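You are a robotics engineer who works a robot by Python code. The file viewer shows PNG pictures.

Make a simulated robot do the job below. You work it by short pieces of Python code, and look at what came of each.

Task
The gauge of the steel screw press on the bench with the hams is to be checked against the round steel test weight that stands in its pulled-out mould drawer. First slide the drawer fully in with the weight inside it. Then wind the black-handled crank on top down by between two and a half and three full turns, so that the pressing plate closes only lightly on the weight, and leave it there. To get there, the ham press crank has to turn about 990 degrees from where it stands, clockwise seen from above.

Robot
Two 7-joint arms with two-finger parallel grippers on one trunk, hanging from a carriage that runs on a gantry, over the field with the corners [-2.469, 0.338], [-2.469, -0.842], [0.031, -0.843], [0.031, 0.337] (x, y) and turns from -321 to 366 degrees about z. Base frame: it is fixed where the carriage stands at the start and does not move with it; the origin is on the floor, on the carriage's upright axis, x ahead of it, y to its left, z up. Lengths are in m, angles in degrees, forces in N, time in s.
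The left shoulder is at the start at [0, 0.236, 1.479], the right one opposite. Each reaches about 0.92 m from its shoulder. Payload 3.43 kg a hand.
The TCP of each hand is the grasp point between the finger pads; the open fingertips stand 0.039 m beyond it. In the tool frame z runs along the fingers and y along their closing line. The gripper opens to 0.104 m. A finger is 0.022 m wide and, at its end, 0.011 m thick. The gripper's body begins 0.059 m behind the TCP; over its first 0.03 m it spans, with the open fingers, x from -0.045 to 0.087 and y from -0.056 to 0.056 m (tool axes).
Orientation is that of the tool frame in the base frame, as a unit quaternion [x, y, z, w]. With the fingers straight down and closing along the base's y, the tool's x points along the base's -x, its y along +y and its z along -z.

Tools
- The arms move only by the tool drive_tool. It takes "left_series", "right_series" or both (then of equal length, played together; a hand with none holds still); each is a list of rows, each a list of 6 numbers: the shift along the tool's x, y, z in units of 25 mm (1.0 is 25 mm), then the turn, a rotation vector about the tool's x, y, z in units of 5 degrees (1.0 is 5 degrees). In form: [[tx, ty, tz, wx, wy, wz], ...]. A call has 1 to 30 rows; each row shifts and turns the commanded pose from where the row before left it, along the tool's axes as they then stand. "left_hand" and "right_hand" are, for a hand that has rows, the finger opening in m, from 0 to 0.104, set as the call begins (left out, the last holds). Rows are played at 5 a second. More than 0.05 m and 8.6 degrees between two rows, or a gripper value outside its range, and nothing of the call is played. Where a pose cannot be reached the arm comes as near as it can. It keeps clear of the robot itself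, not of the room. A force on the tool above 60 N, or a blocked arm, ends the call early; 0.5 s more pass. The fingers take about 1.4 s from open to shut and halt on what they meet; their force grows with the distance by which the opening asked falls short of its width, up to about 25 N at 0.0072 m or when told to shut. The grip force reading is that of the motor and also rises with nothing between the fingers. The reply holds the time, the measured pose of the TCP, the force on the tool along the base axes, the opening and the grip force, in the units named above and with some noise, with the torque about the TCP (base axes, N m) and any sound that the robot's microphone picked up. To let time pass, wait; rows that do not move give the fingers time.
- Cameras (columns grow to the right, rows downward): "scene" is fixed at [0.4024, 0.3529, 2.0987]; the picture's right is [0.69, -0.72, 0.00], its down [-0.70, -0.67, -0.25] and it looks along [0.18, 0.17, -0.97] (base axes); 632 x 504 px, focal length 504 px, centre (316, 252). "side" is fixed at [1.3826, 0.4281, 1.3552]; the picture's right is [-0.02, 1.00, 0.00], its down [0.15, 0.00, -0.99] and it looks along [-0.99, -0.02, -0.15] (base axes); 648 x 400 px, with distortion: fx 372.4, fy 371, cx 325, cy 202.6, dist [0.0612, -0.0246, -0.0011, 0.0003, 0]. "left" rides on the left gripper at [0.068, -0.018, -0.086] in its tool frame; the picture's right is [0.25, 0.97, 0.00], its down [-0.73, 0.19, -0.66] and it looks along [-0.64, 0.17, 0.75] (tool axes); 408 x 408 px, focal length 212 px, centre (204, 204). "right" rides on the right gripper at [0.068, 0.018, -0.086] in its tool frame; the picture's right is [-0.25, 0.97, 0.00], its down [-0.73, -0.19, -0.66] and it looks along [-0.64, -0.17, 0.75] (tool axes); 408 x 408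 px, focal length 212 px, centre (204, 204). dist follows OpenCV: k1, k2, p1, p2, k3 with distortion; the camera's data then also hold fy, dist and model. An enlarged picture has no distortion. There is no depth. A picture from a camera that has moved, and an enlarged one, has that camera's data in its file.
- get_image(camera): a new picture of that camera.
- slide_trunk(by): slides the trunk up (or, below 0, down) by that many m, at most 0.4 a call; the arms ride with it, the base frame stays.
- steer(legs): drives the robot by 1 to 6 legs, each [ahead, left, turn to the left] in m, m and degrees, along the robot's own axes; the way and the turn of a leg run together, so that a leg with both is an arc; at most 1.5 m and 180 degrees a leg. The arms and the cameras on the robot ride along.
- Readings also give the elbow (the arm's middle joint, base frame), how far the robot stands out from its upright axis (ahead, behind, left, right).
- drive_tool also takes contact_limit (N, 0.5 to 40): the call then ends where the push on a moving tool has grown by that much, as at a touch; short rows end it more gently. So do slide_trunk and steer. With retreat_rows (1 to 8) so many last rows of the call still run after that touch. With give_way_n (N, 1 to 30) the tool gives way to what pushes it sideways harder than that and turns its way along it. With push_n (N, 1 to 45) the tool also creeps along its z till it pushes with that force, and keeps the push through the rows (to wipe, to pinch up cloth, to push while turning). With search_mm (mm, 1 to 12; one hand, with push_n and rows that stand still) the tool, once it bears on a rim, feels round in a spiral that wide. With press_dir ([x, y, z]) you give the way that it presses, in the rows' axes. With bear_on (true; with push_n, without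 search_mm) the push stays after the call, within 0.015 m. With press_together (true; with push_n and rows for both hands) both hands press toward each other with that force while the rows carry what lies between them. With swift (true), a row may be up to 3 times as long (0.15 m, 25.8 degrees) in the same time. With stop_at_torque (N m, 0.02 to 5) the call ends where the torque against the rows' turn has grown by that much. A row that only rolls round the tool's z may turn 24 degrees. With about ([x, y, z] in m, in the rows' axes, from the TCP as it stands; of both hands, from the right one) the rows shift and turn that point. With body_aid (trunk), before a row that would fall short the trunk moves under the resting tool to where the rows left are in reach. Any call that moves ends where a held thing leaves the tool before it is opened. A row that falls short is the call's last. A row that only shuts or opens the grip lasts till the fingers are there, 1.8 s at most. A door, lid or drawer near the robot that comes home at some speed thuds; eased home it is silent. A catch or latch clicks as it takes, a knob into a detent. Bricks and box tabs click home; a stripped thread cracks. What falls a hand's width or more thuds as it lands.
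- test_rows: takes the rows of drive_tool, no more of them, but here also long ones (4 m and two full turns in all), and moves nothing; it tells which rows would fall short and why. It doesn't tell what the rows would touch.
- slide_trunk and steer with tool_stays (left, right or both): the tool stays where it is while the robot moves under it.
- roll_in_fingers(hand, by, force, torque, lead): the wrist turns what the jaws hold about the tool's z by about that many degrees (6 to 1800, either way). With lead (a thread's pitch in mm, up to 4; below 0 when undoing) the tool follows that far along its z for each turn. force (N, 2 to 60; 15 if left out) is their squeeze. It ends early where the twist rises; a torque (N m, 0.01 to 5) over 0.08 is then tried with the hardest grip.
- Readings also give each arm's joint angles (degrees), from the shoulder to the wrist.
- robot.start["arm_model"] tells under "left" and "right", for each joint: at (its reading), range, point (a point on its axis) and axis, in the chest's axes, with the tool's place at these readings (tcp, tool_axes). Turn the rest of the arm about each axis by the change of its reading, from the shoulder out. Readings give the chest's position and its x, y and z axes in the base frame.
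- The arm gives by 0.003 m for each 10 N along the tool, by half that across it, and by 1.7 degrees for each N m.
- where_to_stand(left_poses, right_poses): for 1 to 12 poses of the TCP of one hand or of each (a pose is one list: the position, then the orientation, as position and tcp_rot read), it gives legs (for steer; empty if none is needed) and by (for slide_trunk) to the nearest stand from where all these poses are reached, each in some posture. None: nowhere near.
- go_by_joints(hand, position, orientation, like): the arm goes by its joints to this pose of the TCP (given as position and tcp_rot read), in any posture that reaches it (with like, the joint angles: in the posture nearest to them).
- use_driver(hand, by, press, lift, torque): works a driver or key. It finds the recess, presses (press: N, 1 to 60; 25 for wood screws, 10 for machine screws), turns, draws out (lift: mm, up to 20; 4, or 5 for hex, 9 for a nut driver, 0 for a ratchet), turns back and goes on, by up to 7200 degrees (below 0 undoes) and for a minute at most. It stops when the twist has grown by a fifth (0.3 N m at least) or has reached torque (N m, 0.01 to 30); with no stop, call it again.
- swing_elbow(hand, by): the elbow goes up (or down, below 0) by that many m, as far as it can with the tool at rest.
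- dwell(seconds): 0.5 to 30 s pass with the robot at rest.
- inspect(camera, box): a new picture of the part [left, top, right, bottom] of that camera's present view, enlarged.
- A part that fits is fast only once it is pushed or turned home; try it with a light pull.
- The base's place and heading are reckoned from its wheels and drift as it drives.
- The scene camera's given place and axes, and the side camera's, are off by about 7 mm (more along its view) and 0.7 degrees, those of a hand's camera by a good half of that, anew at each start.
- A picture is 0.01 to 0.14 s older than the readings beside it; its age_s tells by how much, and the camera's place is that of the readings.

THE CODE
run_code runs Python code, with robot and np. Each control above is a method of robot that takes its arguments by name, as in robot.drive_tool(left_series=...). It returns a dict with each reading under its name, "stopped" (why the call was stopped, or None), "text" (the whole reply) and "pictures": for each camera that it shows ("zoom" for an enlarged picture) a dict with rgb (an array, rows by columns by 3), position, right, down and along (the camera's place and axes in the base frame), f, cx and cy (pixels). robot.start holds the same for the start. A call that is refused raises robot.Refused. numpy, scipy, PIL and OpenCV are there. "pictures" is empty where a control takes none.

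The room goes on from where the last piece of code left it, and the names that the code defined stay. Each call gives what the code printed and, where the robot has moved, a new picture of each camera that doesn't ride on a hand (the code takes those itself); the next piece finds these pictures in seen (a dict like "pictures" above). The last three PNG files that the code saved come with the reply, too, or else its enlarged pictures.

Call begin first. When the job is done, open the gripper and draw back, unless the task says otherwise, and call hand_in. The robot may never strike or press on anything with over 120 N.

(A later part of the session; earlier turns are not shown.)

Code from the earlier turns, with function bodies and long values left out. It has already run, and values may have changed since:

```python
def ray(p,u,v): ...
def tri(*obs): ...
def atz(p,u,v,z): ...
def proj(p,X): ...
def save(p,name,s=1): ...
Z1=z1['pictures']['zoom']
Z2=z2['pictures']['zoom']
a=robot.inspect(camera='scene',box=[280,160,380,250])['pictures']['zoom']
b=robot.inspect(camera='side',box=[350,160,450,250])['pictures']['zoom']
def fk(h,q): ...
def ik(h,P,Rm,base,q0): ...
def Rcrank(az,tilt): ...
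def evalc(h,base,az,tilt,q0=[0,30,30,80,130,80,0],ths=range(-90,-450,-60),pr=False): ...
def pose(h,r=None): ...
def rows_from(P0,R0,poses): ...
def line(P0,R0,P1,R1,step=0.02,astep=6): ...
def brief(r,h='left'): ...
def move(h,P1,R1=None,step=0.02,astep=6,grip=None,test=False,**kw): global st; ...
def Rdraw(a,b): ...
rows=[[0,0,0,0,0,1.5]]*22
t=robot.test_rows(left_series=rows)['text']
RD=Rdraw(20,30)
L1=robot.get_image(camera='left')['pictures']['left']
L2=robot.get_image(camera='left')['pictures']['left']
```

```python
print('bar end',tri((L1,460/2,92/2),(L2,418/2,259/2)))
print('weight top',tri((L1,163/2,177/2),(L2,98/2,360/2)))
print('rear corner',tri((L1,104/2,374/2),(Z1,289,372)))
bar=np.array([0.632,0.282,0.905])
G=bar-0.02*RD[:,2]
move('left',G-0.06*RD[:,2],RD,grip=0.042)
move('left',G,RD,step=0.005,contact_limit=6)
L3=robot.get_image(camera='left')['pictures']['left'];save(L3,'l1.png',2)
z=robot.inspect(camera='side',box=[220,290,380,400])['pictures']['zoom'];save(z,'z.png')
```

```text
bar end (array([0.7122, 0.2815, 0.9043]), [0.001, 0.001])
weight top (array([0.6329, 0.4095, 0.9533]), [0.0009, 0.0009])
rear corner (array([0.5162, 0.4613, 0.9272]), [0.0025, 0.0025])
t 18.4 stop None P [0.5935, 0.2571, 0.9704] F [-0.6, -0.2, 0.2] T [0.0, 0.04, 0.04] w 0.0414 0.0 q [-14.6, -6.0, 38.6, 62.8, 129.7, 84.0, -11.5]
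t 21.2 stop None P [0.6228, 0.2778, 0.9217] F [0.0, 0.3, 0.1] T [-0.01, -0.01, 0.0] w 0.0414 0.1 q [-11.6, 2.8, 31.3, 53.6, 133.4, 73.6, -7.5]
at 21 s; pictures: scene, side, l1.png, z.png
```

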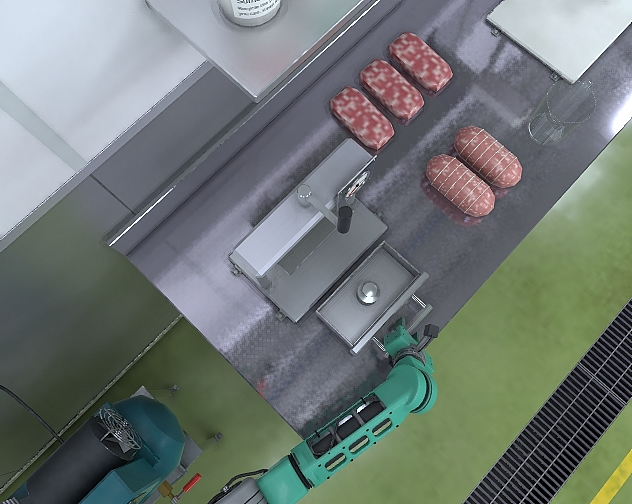

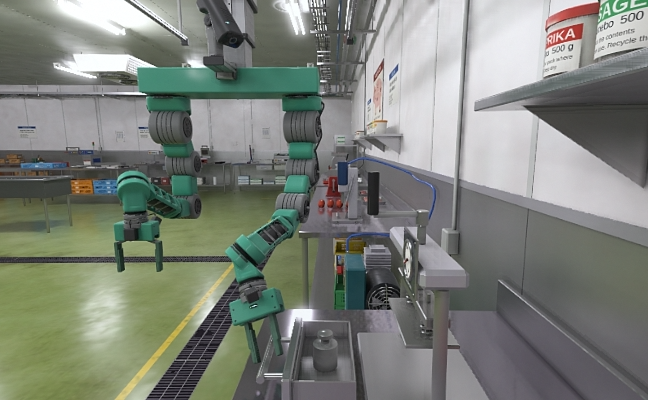

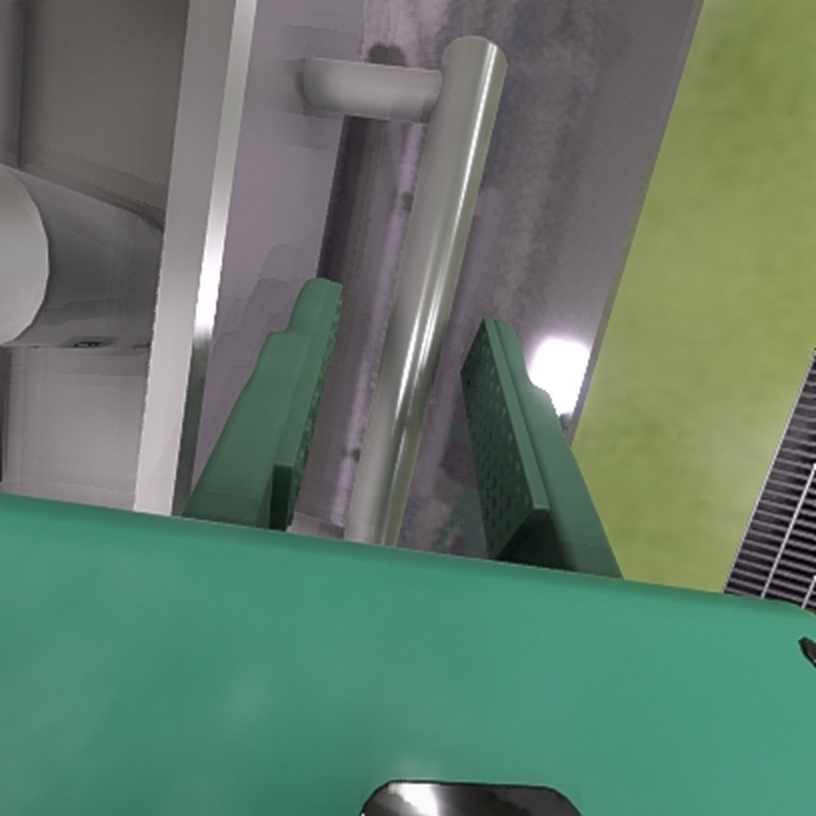

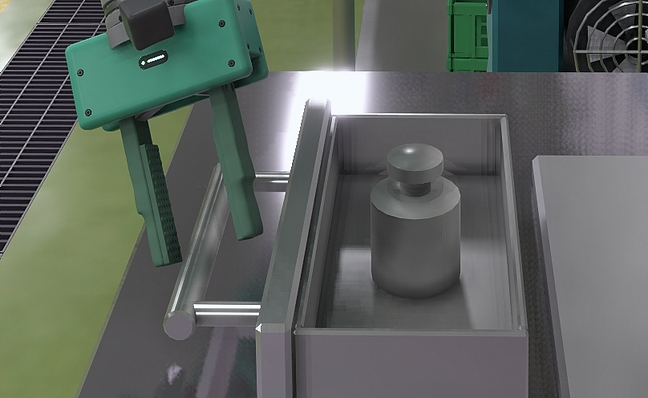

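```python
st=robot.drive_tool(left_series=[[0]*6]*3,left_hand=0.018);brief(st)
P0,_=pose('left')
move('left',P0+[0,0.02,0],RD,step=0.002,contact_limit=20)
if not st['stopped']:
    move('left',P0+[0,0.07,0],RD,step=0.004,contact_limit=20)
print(st['text'])
L3=robot.get_image(camera='left')['pictures']['left'];save(L3,'l1.png',2)
z=robot.inspect(camera='side',box=[260,270,460,400])['pictures']['zoom'];save(z,'z.png')
```

```text
t 22.6 stop None P [0.6215, 0.2765, 0.9223] F [-0.2, -2.2, -2.5] T [-0.02, -0.04, -0.04] w 0.0184 2.0 q [-11.6, 2.8, 31.3, 53.5, 133.5, 73.5, -7.4]
t 25.3 stop None P [0.6205, 0.2934, 0.9214] F [-0.9, -3.8, -0.7] T [-0.06, 0.01, -0.05] w 0.0183 1.2 q [-9.5, 1.9, 31.6, 54.4, 134.5, 72.5, -8.6]
t 28.5 stop None P [0.6207, 0.3472, 0.9207] F [-1.1, -3.5, -1.5] T [-0.06, 0.07, -0.03] w 0.0183 1.8 q [-3.5, 0.6, 32.2, 55.5, 138.1, 70.5, -14.8]
t: 28.5
left_position: [0.6207, 0.3472, 0.9207]
left_tcp_rot: [0.952, -0.044, 0.251, -0.169]
left_wrist_force: [-1.1, -3.5, -1.5]
left_ft_torque: [-0.06, 0.07, -0.03]
left_grip_width: 0.0183
left_finger_force: 1.8
left_joint angles: [-3.5, 0.6, 32.2, 55.5, 138.1, 70.5, -14.8]
left_elbow: [0.1393, 0.3092, 1.1467]
right_position: [0.3003, -0.1591, 1.0213]
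right_tcp_rot: [0.001, 1.0, 0.0, 0.0]
right_wrist_force: [-0.1, -0.3, -0.6]
right_ft_torque: [-0.02, -0.03, 0.02]
right_grip_width: 0.104
right_finger_force: 0.0
right_joint angles: [0.3, -33.2, 23.0, 123.4, 118.9, 149.2, 118.5]
right_elbow: [-0.0612, -0.1556, 1.1233]
left joints allow a turn about the tool's z of: [160.0, -190.0]
trunk travel left (down, up): [-0.436, 0.204]
robot x, y, heading: [0.0128, 0.0791, 0.0]
stands out: [0.635, 0.161, 0.311, 0.307]
chest position: [0.0208, 0.0791, 1.4227]
chest axes: [[1.0, -0.0018, -0.0003], [0.0018, 1.0, -0.0004], [0.0003, 0.0004, 1.0]]
at 28 s; pictures: scene, side, l1.png, z.png
```

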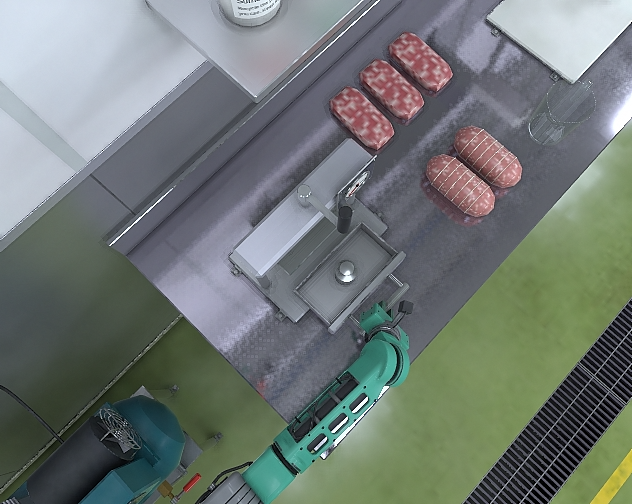

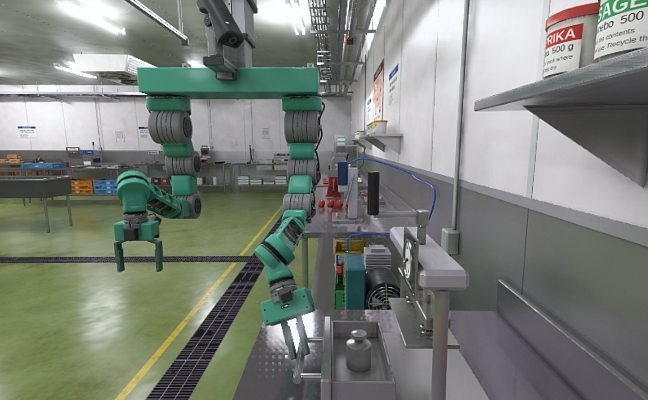

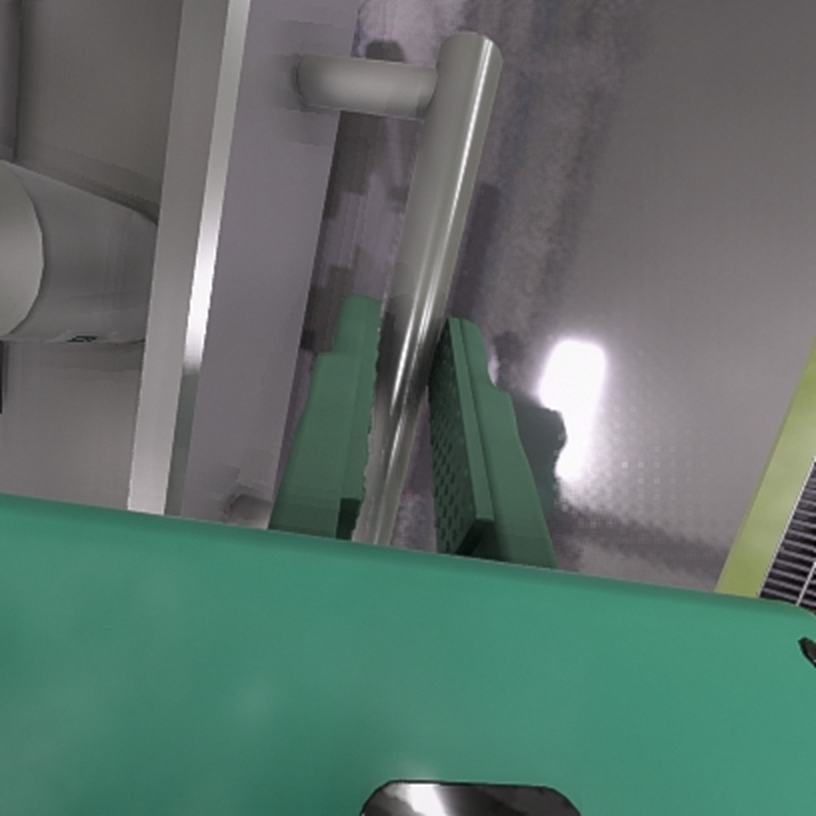

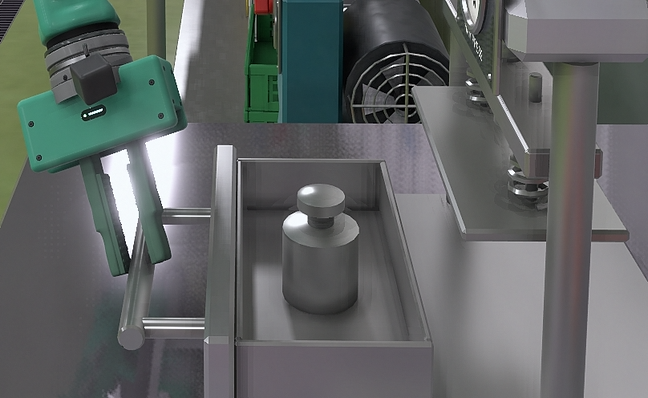

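```python
move('left',[0.621,0.455,0.9215],RD,step=0.004,contact_limit=12)
z=robot.inspect(camera='side',box=[300,270,500,400])['pictures']['zoom'];save(z,'z0.png')
if not st['stopped']:
    move('left',[0.621,0.495,0.9215],RD,step=0.0015,contact_limit=10)
z=robot.inspect(camera='side',box=[300,270,500,400])['pictures']['zoom'];save(z,'z.png')
L3=robot.get_image(camera='left')['pictures']['left'];save(L3,'l1.png',2)
```

```text
t 34.4 stop None P [0.6223, 0.4567, 0.9231] F [-0.3, -2.8, -1.7] T [-0.04, -0.03, -0.02] w 0.0183 1.8 q [9.3, 1.7, 31.7, 54.6, 147.6, 64.2, -27.3]
t 38.2 stop stopped in row 17 (left hand): the force on the tool changed by as much as was asked; the commanded pose now lies on the row's line, as far along as the tool got P [0.6229, 0.4751, 0.9201] F [2.1, -6.2, -2.8] T [-0.14, -0.01, 0.01] w 0.0189 4.0 q [11.4, 2.6, 31.3, 53.8, 149.6, 63.4, -29.5]
t: 38.2
left_position: [0.6229, 0.4751, 0.9201]
left_tcp_rot: [0.951, -0.047, 0.258, -0.165]
left_wrist_force: [2.1, -6.2, -2.8]
left_ft_torque: [-0.14, -0.01, 0.01]
left_grip_width: 0.0189
left_finger_force: 4.0
left_joint angles: [11.4, 2.6, 31.3, 53.8, 149.6, 63.4, -29.5]
left_elbow: [0.1485, 0.3425, 1.1478]
right_position: [0.3003, -0.1612, 1.021]
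right_tcp_rot: [0.001, 1.0, -0.001, 0.0]
right_wrist_force: [0.7, 0.5, 0.1]
right_ft_torque: [-0.02, 0.01, 0.01]
right_grip_width: 0.104
right_finger_force: 0.1
right_joint angles: [0.3, -33.2, 23.0, 123.4, 118.8, 149.2, 118.5]
right_elbow: [-0.0612, -0.1556, 1.1233]
left joints allow a turn about the tool's z of: [140.0, -200.0]
trunk travel left (down, up): [-0.436, 0.204]
robot x, y, heading: [0.0128, 0.0792, 0.0]
stands out: [0.635, 0.161, 0.436, 0.308]
chest position: [0.0196, 0.0774, 1.423]
chest axes: [[1.0, -0.0017, 0.0001], [0.0017, 1.0, -0.001], [-0.0001, 0.001, 1.0]]
stopped in row 17 (left hand): the force on the tool changed by as much as was asked; the commanded pose now lies on the row's line, as far along as the tool got
at 38 s; pictures: scene, side, z0.png, z.png, l1.png
```

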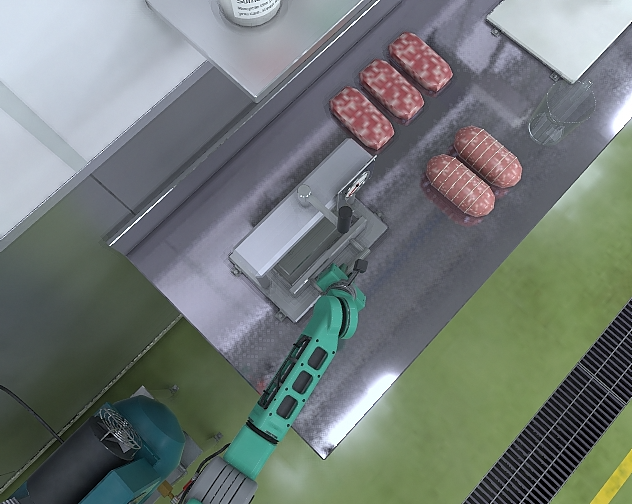

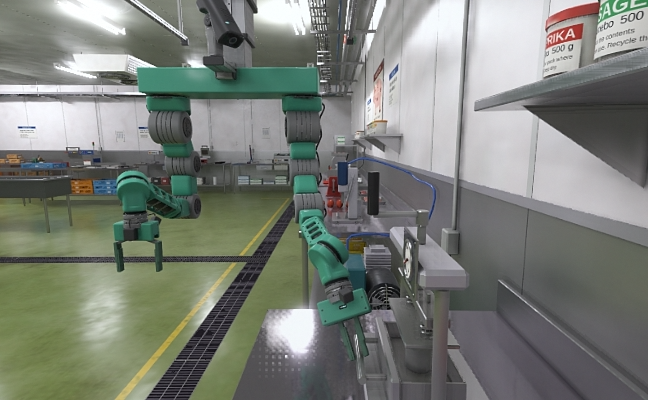

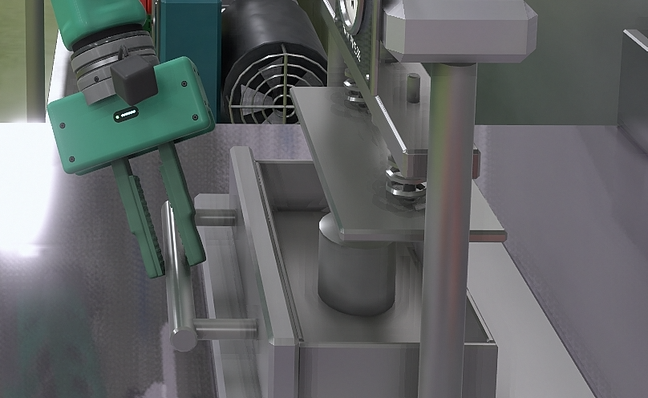

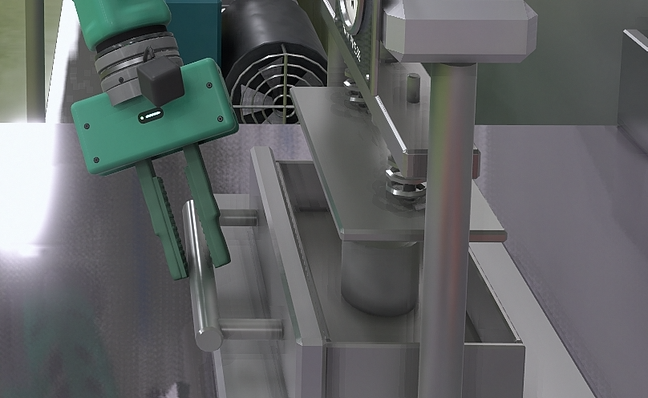

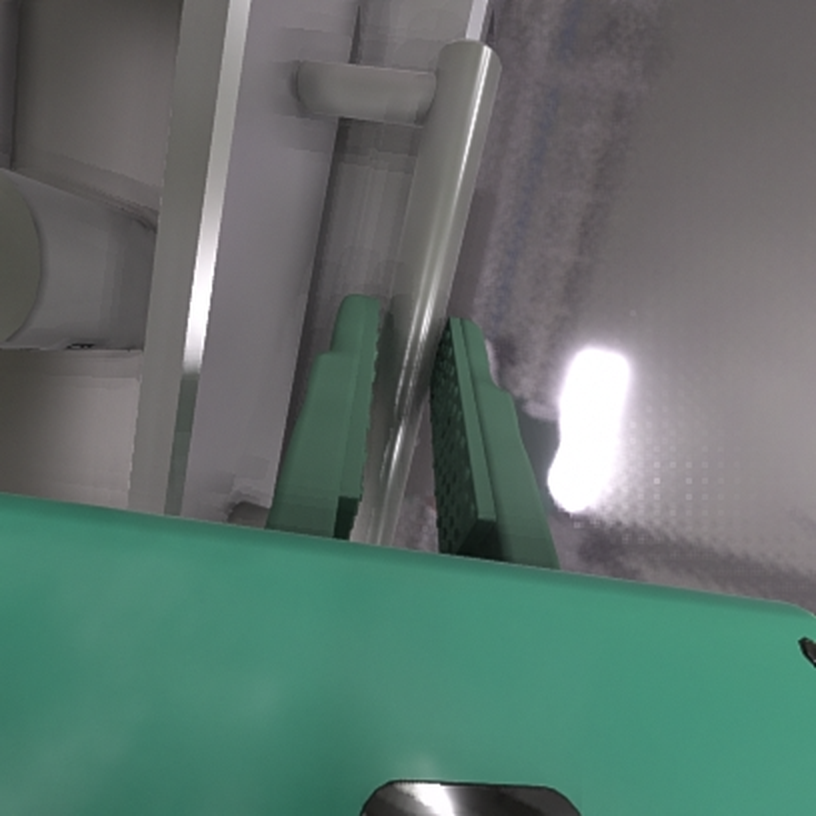

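```python
print('base corner',tri((Z1,249,388),(Z2,314,293)))
P0,R0=pose('left')
st=robot.drive_tool(left_series=[[0]*6]*3,left_hand=0.026);brief(st)
move('left',P0-0.006*RD[:,2],RD,step=0.003)
P0,R0=pose('left')
move('left',P0+[0,0.016,0],RD,step=0.001,contact_limit=18)
st=robot.dwell(seconds=0.5);brief(st)
z2_=robot.inspect(camera='side',box=[300,270,500,400])['pictures']['zoom'];save(z2_,'z.png')
print(np.abs(z2_['rgb'][330:395,290:530].astype(float)-z['rgb'][330:395,290:530]).mean())
```

```text
base corner (array([0.4699, 0.4926, 0.8743]), [0.0054, 0.0054])
t 40.2 stop None P [0.6229, 0.4752, 0.9202] F [0.2, -0.2, 0.2] T [-0.03, -0.01, -0.01] w 0.0261 0.0 q [11.5, 2.7, 31.2, 53.7, 150.1, 63.4, -29.6]
t 41.1 stop None P [0.6192, 0.4741, 0.9265] F [-0.4, 0.4, -1.0] T [0.02, -0.01, -0.01] w 0.0261 0.2 q [10.8, 1.7, 32.2, 54.8, 147.4, 65.3, -29.1]
t 45.3 stop stopped in row 17 (left hand): the force on the tool changed by as much as was asked; the commanded pose now lies on the row's line, as far along as the tool got P [0.6202, 0.4798, 0.9225] F [2.1, -8.3, -2.3] T [-0.14, -0.07, 0.05] w 0.0282 4.2 q [12.2, 2.2, 31.9, 54.2, 150.6, 64.8, -31.3]
t: 45.3
left_position: [0.6202, 0.4798, 0.9225]
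left_tcp_rot: [0.953, -0.045, 0.253, -0.158]
left_wrist_force: [2.1, -8.3, -2.3]
left_ft_torque: [-0.14, -0.07, 0.05]
left_grip_width: 0.0282
left_finger_force: 4.2
left_joint angles: [12.2, 2.2, 31.9, 54.2, 150.6, 64.8, -31.3]
left_elbow: [0.1468, 0.3442, 1.1478]
right_position: [0.3012, -0.1597, 1.0216]
right_tcp_rot: [0.001, 1.0, -0.001, 0.0]
right_wrist_force: [-0.2, 0.4, -0.6]
right_ft_torque: [0.0, -0.01, 0.01]
right_grip_width: 0.104
right_finger_force: 0.1
right_joint angles: [0.3, -33.2, 23.0, 123.4, 118.8, 149.2, 118.5]
right_elbow: [-0.0612, -0.1556, 1.1233]
left joints allow a turn about the tool's z of: [140.0, -200.0]
trunk travel left (down, up): [-0.436, 0.204]
robot x, y, heading: [0.0128, 0.0792, 0.0]
stands out: [0.633, 0.161, 0.441, 0.308]
chest position: [0.0198, 0.0784, 1.4231]
chest axes: [[1.0, -0.0014, 0.0002], [0.0014, 1.0, -0.0013], [-0.0002, 0.0013, 1.0]]
stopped in row 17 (left hand): the force on the tool changed by as much as was asked; the commanded pose now lies on the row's line, as far along as the tool got
t 45.8 stop None P [0.6201, 0.4797, 0.9225] F [2.3, -7.7, -2.3] T [-0.12, -0.01, -0.05] w 0.0282 4.4 q [12.0, 2.2, 31.9, 54.2, 149.9, 64.9, -30.7]
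0.9898931623931624
at 46 s; pictures: scene, side, z.png
```

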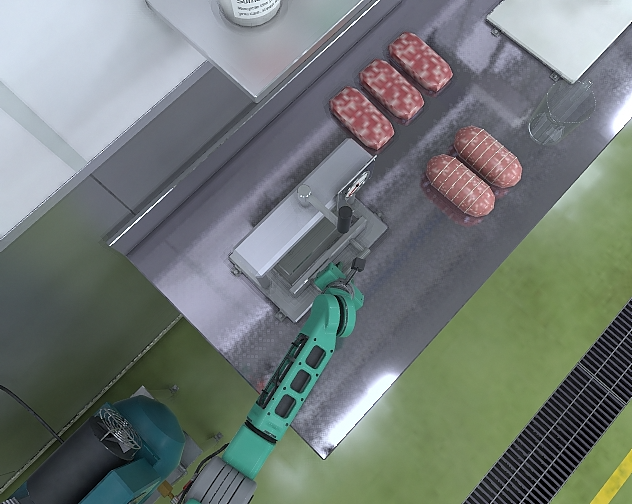

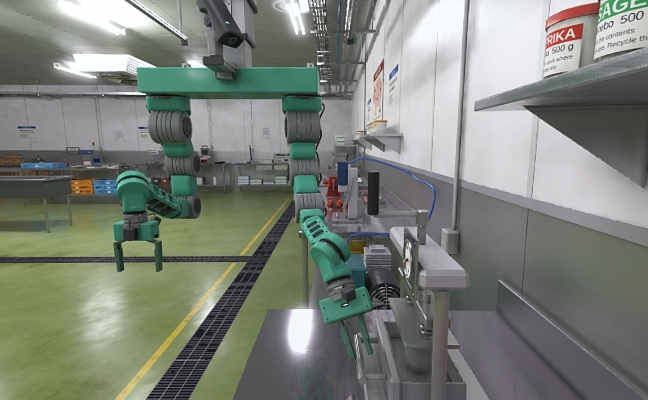

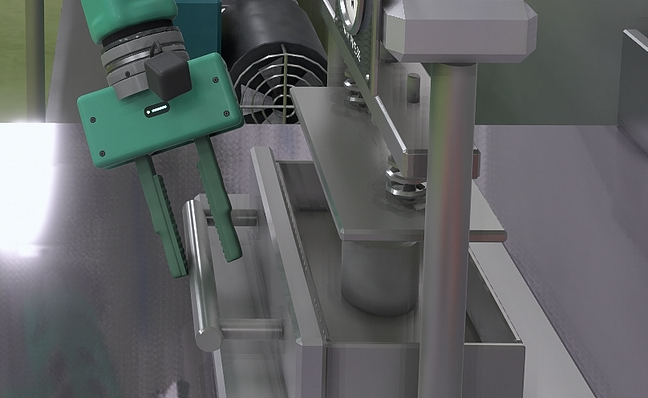

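```python
P0,R0=pose('left')
move('left',P0+[0,-0.006,0.002],RD,step=0.002,grip=0.04)
P0,R0=pose('left')
move('left',P0-0.05*RD[:,2],RD,step=0.006,contact_limit=8)
move('left',[0.56,0.38,1.0],RD,step=0.015)
L4=robot.get_image(camera='left')['pictures']['left'];save(L4,'l1.png',2)
move('left',[0.50,0.35,1.12],RD,step=0.02)
side0=robot.inspect(camera='side',box=[350,160,500,400])['pictures']['zoom'];save(side0,'z.png')
z3=robot.inspect(camera='scene',box=[210,120,450,380])['pictures']['zoom'];save(z3,'z0.png')
```

```text
t 47.2 stop None P [0.6202, 0.4773, 0.929] F [0.3, -0.3, 0.0] T [-0.01, 0.01, -0.01] w 0.04 0.1 q [11.2, 1.5, 32.2, 55.1, 147.9, 64.8, -29.7]
t 49.6 stop None P [0.5942, 0.4632, 0.9683] F [0.6, 0.3, 0.1] T [0.02, 0.01, -0.02] w 0.04 0.0 q [10.3, -7.4, 38.5, 64.6, 146.3, 73.4, -33.5]
t 51.5 stop None P [0.5615, 0.3807, 1.0006] F [0.7, -0.6, 0.0] T [0.02, -0.01, 0.01] w 0.04 0.1 q [0.2, -17.4, 43.7, 74.9, 137.5, 83.9, -27.9]
t 53.4 stop None P [0.499, 0.3495, 1.1219] F [0.4, -0.7, 0.6] T [-0.02, -0.03, 0.0] w 0.04 0.2 q [-4.4, -30.8, 56.9, 91.5, 126.8, 106.2, -39.2]
at 53 s; pictures: scene, side, l1.png, z.png, z0.png
```

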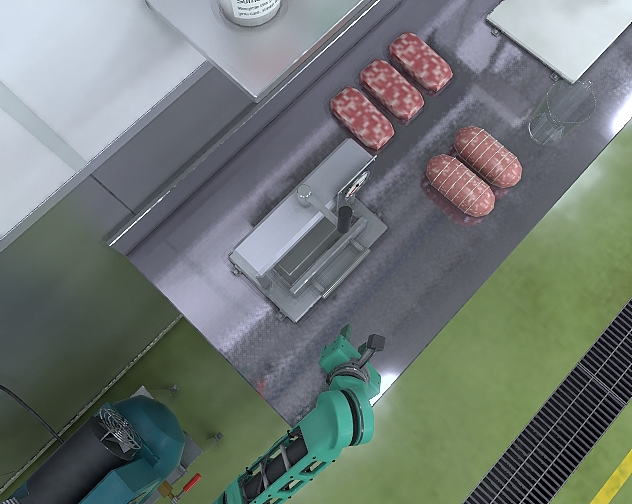

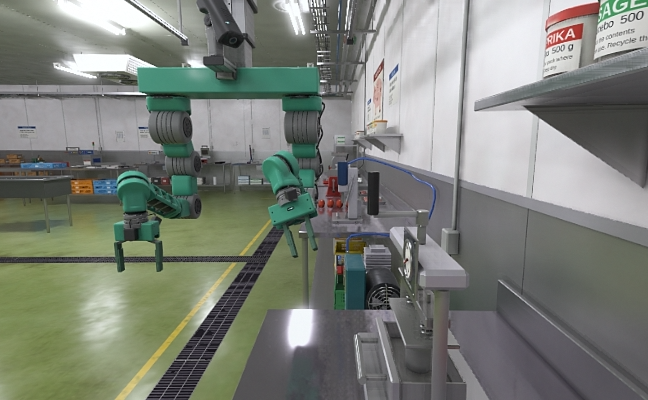

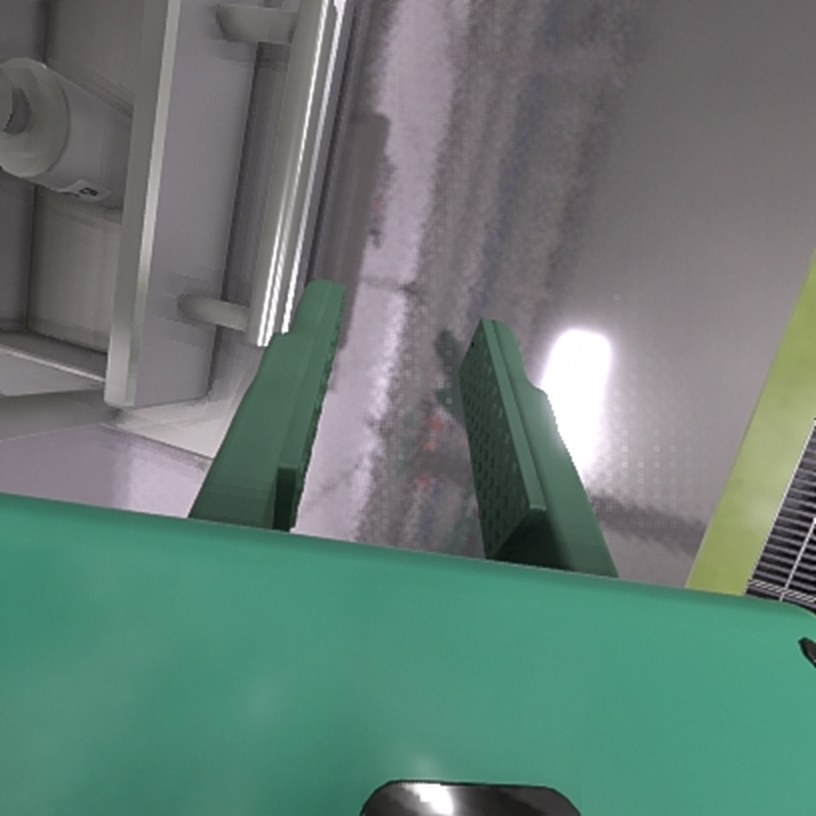

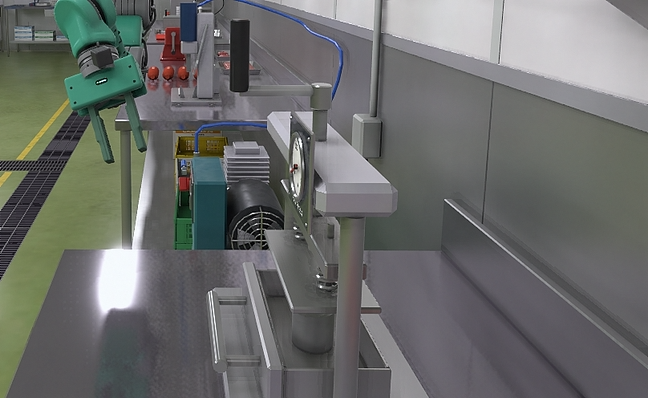

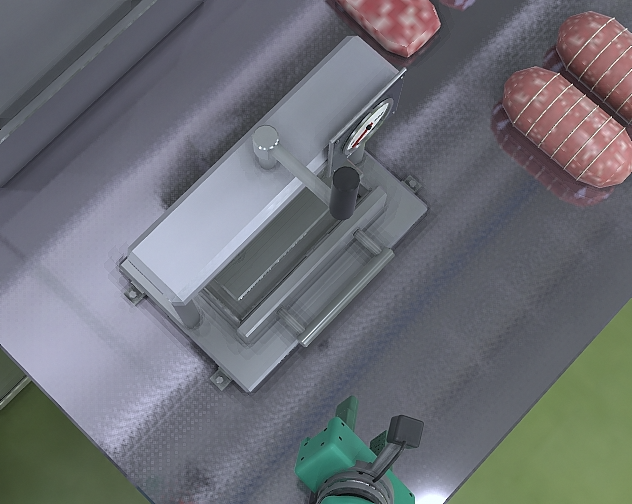

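```python
for base in ([0.02,0.2,1.48,0],[0.02,0.25,1.46,0]):
    print(base,evalc('left',base,50,28,pr=True))
RC=Rcrank(50,28)
move('left',[0.48,0.24,1.22],RC,test=True)
```

```text
-90 [ -8.   2.  42.  74. 101.  95.  21.] 0.0 [0.17 0.41 1.23] [0.29 0.4  1.25] [0.51 0.36 1.38]
-150 [ -3. -11.  37.  99. 105.  96.  13.] 0.0 [0.09 0.43 1.19] [0.21 0.43 1.23] [0.42 0.41 1.38]
-210 [ 11.  -9.  35.  98. 119.  86.   8.] 0.0 [0.1  0.45 1.19] [0.22 0.47 1.23] [0.42 0.51 1.38]
-270 [ 15.   6.  38.  74. 124.  78.  12.] 0.0 [0.17 0.48 1.23] [0.29 0.51 1.25] [0.51 0.56 1.38]
-330 [  8.  25.  29.  59. 117.  77.  22.] 0.0 [0.24 0.47 1.27] [0.36 0.48 1.28] [0.6  0.51 1.38]
-390 [ -2.  23.  31.  59. 108.  85.  26.] 0.0 [0.24 0.43 1.27] [0.36 0.42 1.28] [0.6  0.41 1.38]
[0.02, 0.2, 1.48, 0] (40, np.float64(0.0), array([ -8., -11.,  29.,  59., 101.,  77.,   8.]), array([ 15.,  25.,  42.,  99., 124.,  96.,  26.]))
-90 [-14.   4.  45.  70.  96. 101.  20.] 0.0 [0.17 0.45 1.22] [0.29 0.42 1.25] [0.51 0.36 1.38]
-150 [-10. -10.  40.  97.  97. 104.  12.] 0.0 [0.1  0.47 1.18] [0.22 0.45 1.22] [0.42 0.41 1.38]
-210 [  4. -10.  39.  99. 111.  94.   8.] 0.0 [0.1  0.49 1.18] [0.22 0.5  1.22] [0.42 0.51 1.38]
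-270 [  9.   5.  39.  77. 118.  84.  12.] 0.0 [0.17 0.51 1.21] [0.29 0.53 1.24] [0.51 0.56 1.38]
-330 [  3.  24.  32.  59. 113.  83.  22.] 0.0 [0.24 0.5  1.25] [0.36 0.5  1.27] [0.6  0.51 1.38]
-390 [ -7.  25.  31.  59. 103.  91.  25.] 0.0 [0.24 0.46 1.25] [0.37 0.44 1.27] [0.6  0.41 1.38]
[0.02, 0.25, 1.46, 0] (46, np.float64(0.0), array([-14., -10.,  31.,  59.,  96.,  83.,   8.]), array([  9.,  25.,  45.,  99., 118., 104.,  25.]))
every row is in reach
at 53 s; pictures: scene, side
```

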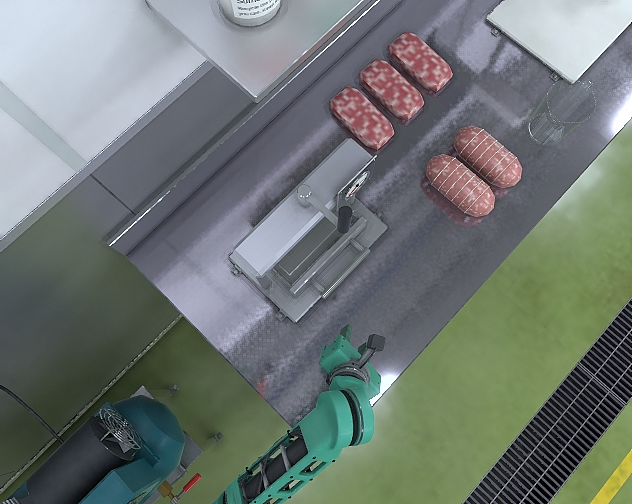

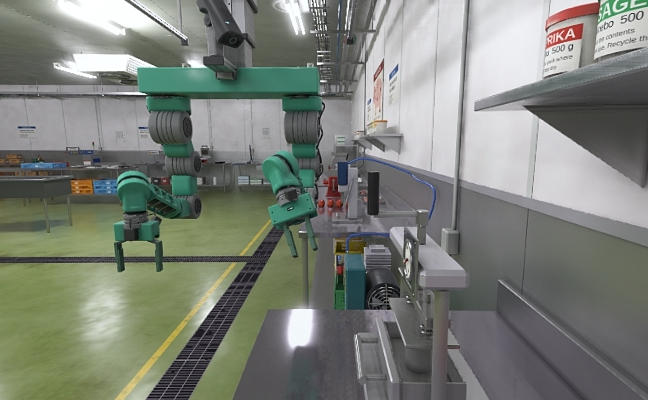

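```python
move('left',[0.51,0.28,1.24],RC,grip=0.07)
st=robot.slide_trunk(by=0.06);brief(st)
st=robot.steer(legs=[[0,0.12,0]]);brief(st);print(st['chest position'],st['robot x, y, heading'])
move('left',[0.56,0.43,1.33],RC)
K1=robot.get_image(camera='left')['pictures']['left'];save(K1,'l1.png',2)
move('left',[0.62,0.42,1.33],RC)
K2=robot.get_image(camera='left')['pictures']['left'];save(K2,'l2.png',2)
for p in (K1,K2):
    print([ (2*proj(p,X)).round(0) for X in ([0.632,0.509,1.303],[0.632,0.609,1.225])])
```

```text
t 55.9 stop None P [0.5108, 0.2777, 1.2422] F [-0.8, -1.1, 0.1] T [0.0, 0.04, -0.01] w 0.0698 0.1 q [-26.2, -17.4, 54.3, 87.2, 81.2, 117.0, 14.9]
t 57.2 stop None P [0.5115, 0.278, 1.3011] F [-0.9, 0.1, -0.2] T [0.02, 0.02, -0.01] w 0.0698 0.1 q [-26.2, -18.1, 55.8, 86.3, 81.3, 116.9, 14.9]
t 58.3 stop None P [0.5108, 0.4052, 1.3024] F [-0.4, 0.7, -0.5] T [-0.01, -0.03, -0.04] w 0.0698 0.0 q [-26.2, -18.3, 55.8, 86.6, 81.4, 116.8, 14.9]
[0.0202, 0.2043, 1.4807] [0.0222, 0.2018, 0.2]
t 59.5 stop None P [0.5602, 0.428, 1.3275] F [-0.7, -0.3, 1.7] T [0.02, 0.04, 0.02] w 0.0698 0.1 q [-20.4, -8.4, 55.1, 79.3, 86.6, 112.7, 12.9]
t 60.7 stop None P [0.6201, 0.4183, 1.3308] F [0.4, -0.2, -0.5] T [0.01, -0.01, 0.01] w 0.0698 0.0 q [-19.0, 5.0, 50.4, 67.5, 89.9, 108.3, 16.9]
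[array([433., 180.]), array([312., 166.])]
[array([284., 206.]), array([207., 181.])]
at 61 s; pictures: scene, side, l1.png, l2.png
```

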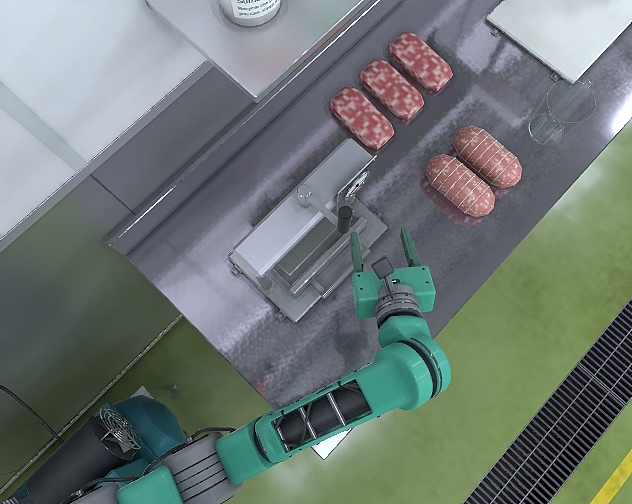

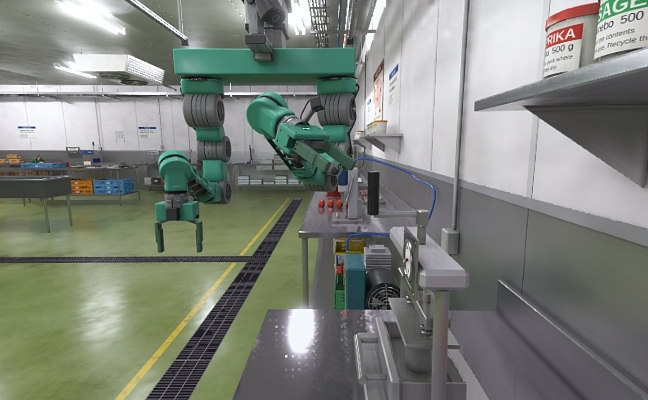

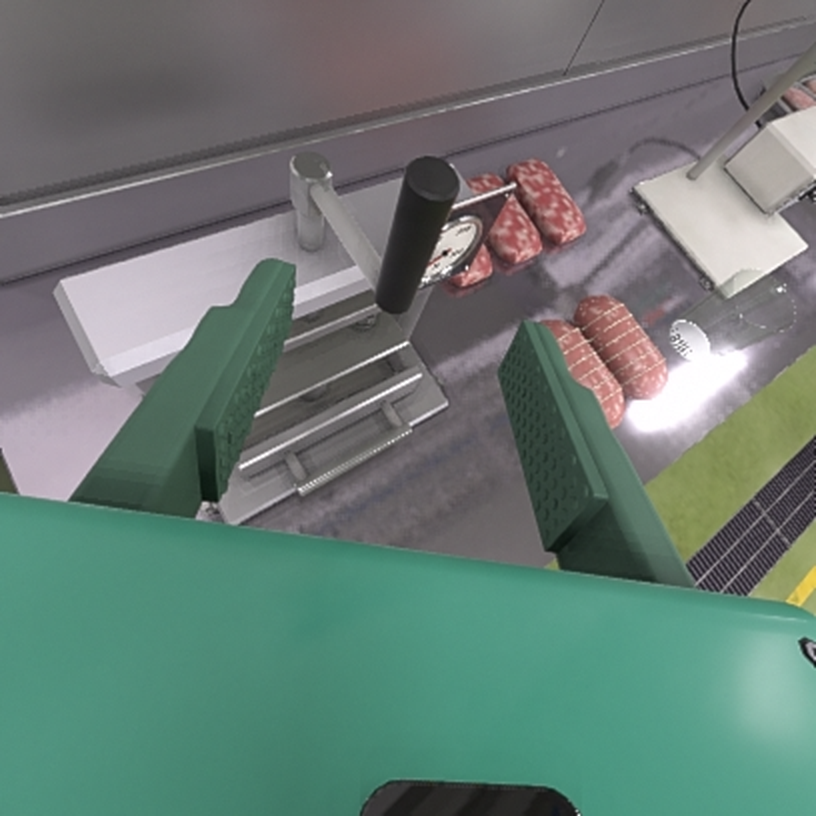

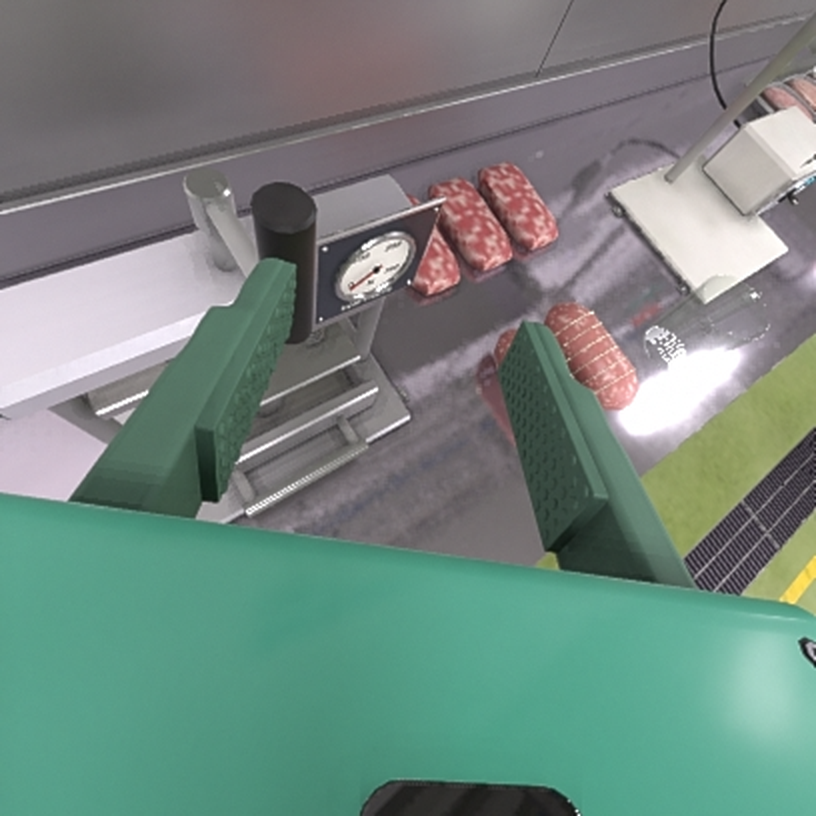

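```python
g=robot.inspect(camera='left',box=[150,90,235,175])['pictures']['zoom'];save(g,'g.png',1.5)
Ht=tri((K1,432/2,179/2),(K2,283/2,207/2));Hub=tri((K1,311/2,165/2),(K2,207/2,183/2));print(Ht,Hub)
print(tri((K1,432/2,179/2),(K2,283/2,207/2),(a,403,291)),tri((K1,311/2,165/2),(K2,207/2,183/2),(a,171,171)))
print('handle bottom',tri((K1,394/2,298/2),(b,206,238)))
Gc=np.array([0.632,0.509,1.272])
move('left',Gc-0.085*RC[:,2],RC,step=0.012,grip=0.06)
move('left',Gc,RC,step=0.005,contact_limit=5)
K3=robot.get_image(camera='left')['pictures']['left'];save(K3,'l1.png',2)
z=robot.inspect(camera='side',box=[300,110,480,250])['pictures']['zoom'];save(z,'z.png')
```

```text
(array([0.6313, 0.5087, 1.3035]), [0.0004, 0.0004]) (array([0.6319, 0.6091, 1.2245]), [0.0007, 0.0007])
(array([0.6302, 0.5063, 1.3058]), [0.0012, 0.0002, 0.0011]) (array([0.63  , 0.6036, 1.2297]), [0.0013, 0.0008, 0.0006])
handle bottom (array([0.6325, 0.5107, 1.2186]), [0.0019, 0.0019])
t 62.1 stop None P [0.5818, 0.4508, 1.3113] F [0.2, 0.4, 0.2] T [-0.01, -0.02, -0.01] w 0.0602 0.1 q [-16.7, -6.3, 52.2, 77.8, 92.0, 106.7, 15.8]
t 66.2 stop None P [0.6326, 0.5099, 1.2717] F [-0.2, 0.3, 0.2] T [0.0, 0.01, 0.01] w 0.0602 0.2 q [-8.5, 1.0, 45.6, 70.7, 101.2, 94.9, 22.2]
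at 66 s; pictures: scene, side, g.png, l1.png, z.png
```

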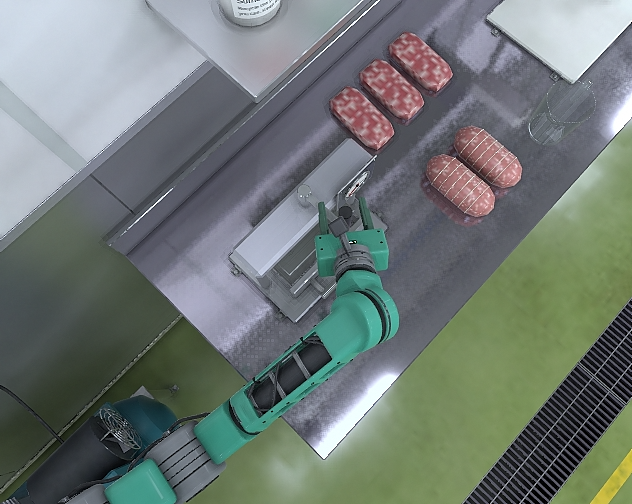

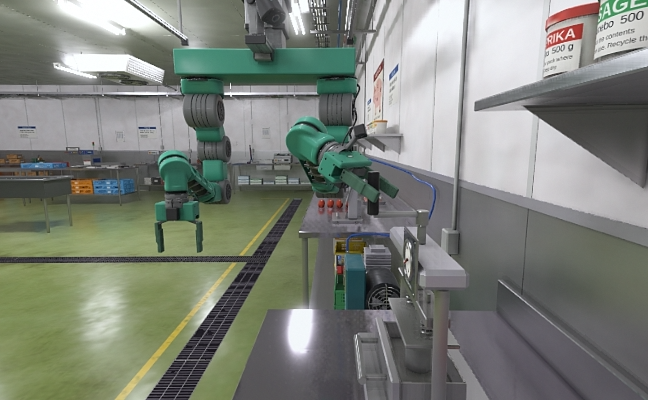

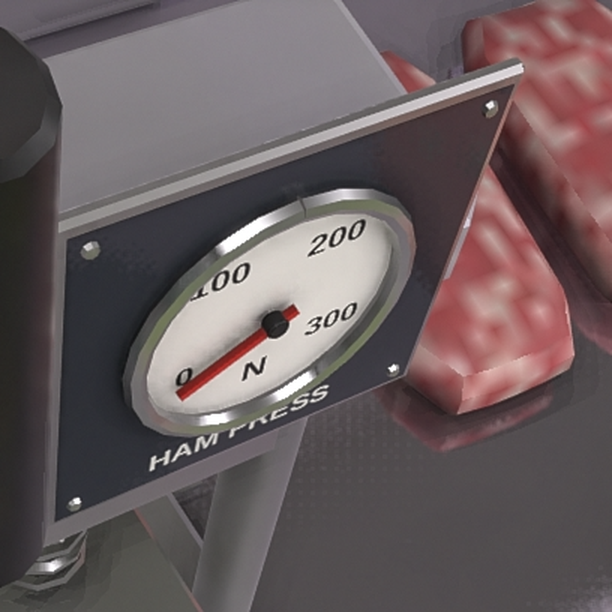

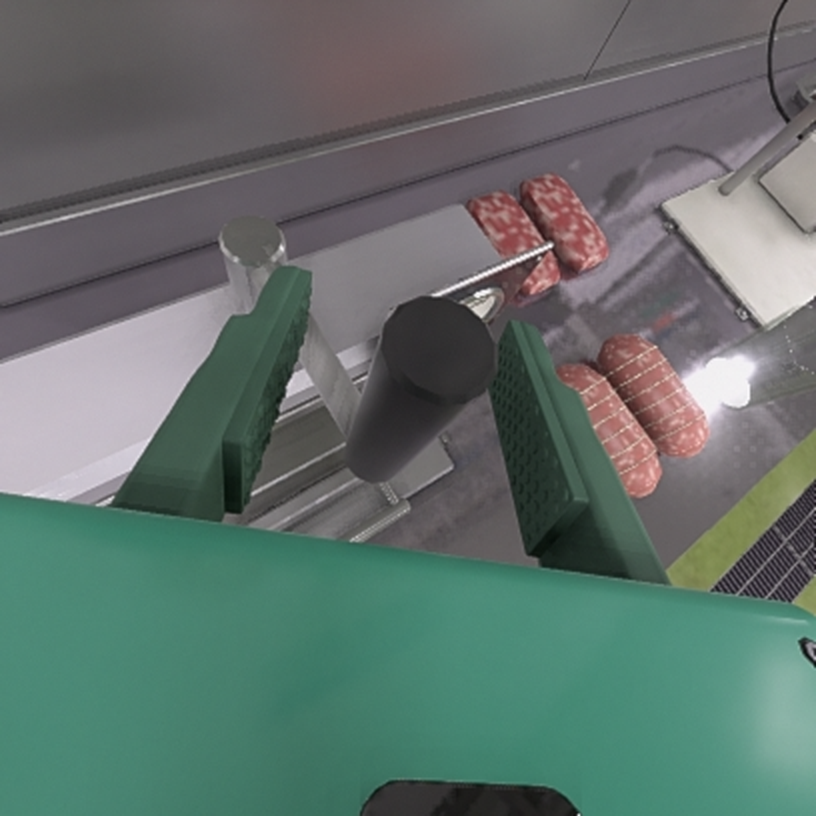

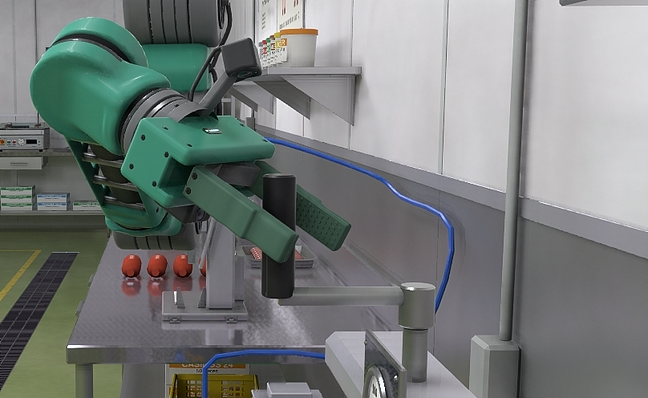

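```python
st=robot.drive_tool(left_series=[[0]*6]*4,left_hand=0.019);brief(st)
st=robot.dwell(seconds=0.5);brief(st)
Pg,Rg=pose('left')
CC=np.array([0.632,0.609]);rad=0.1
ang=0.0 # degrees turned clockwise
log=[]
def cp(a):
    t=np.radians(-90-a);return np.array([rad*np.cos(t),rad*np.sin(t),0])
def turn(d,step=3,extra=np.zeros(3),**kw):
    global ang,st
    n=int(np.ceil(abs(d)/step));rows=[]
    for i in range(n):
        dv=cp(ang+d*(i+1)/n)-cp(ang+d*i/n)+np.array(extra)/n
        rows.append([float(v) for v in Rg.T@dv/0.025]+[0,0,0])
    st=robot.drive_tool(left_series=rows,**kw)
    if not st['stopped']: ang+=d
    else: print(st['text'])
    P=np.array(st['left_position']);F=np.array(st['left_wrist_force'])
    u=cp(ang)/rad;tg=np.array([u[1],-u[0],0])
    am=(-90-np.degrees(np.arctan2(P[1]-CC[1],P[0]-CC[0]))-ang+180)%360-180+ang
    log.append((ang,*P,*F))
    print('cmd %.0f meas %.1f r %.4f z %.4f Frad %.1f Ftan %.1f Fz %.1f'%(ang,am,np.linalg.norm(P[:2]-CC),P[2],F@u,F@tg,F[2]),'T',st['left_ft_torque'],'w',st['left_grip_width'],st['left_finger_force'],[l for l in st['text'].split('\n') if 'sound' in l.lower() or 'hear' in l.lower()])
    return not st['stopped']
turn(10,2,contact_limit=20) and turn(20,2,contact_limit=20)
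K3=robot.get_image(camera='left')['pictures']['left'];save(K3,'l1.png',2)
z=robot.inspect(camera='side',box=[300,110,480,250])['pictures']['zoom'];save(z,'z.png')
```

```text
t 68.1 stop None P [0.6331, 0.5107, 1.2723] F [0.0, -0.7, -0.2] T [0.01, 0.04, 0.05] w 0.0241 14.8 q [-8.5, 1.0, 45.6, 70.6, 101.2, 94.9, 22.3]
t 68.6 stop None P [0.6331, 0.5107, 1.2723] F [0.9, -0.3, 0.4] T [0.08, 0.05, 0.17] w 0.0241 14.5 q [-8.5, 1.0, 45.6, 70.6, 101.2, 94.9, 22.3]
cmd 10 meas 9.4 r 0.0984 z 1.2723 Frad 3.4 Ftan -4.1 Fz 0.3 T [-0.05, -0.02, -0.02] w 0.0231 13.3 []
cmd 30 meas 27.9 r 0.1020 z 1.2732 Frad 5.5 Ftan -5.6 Fz 0.1 T [0.09, 0.05, -0.17] w 0.0233 14.2 []
at 73 s; pictures: scene, side, l1.png, z.png
```

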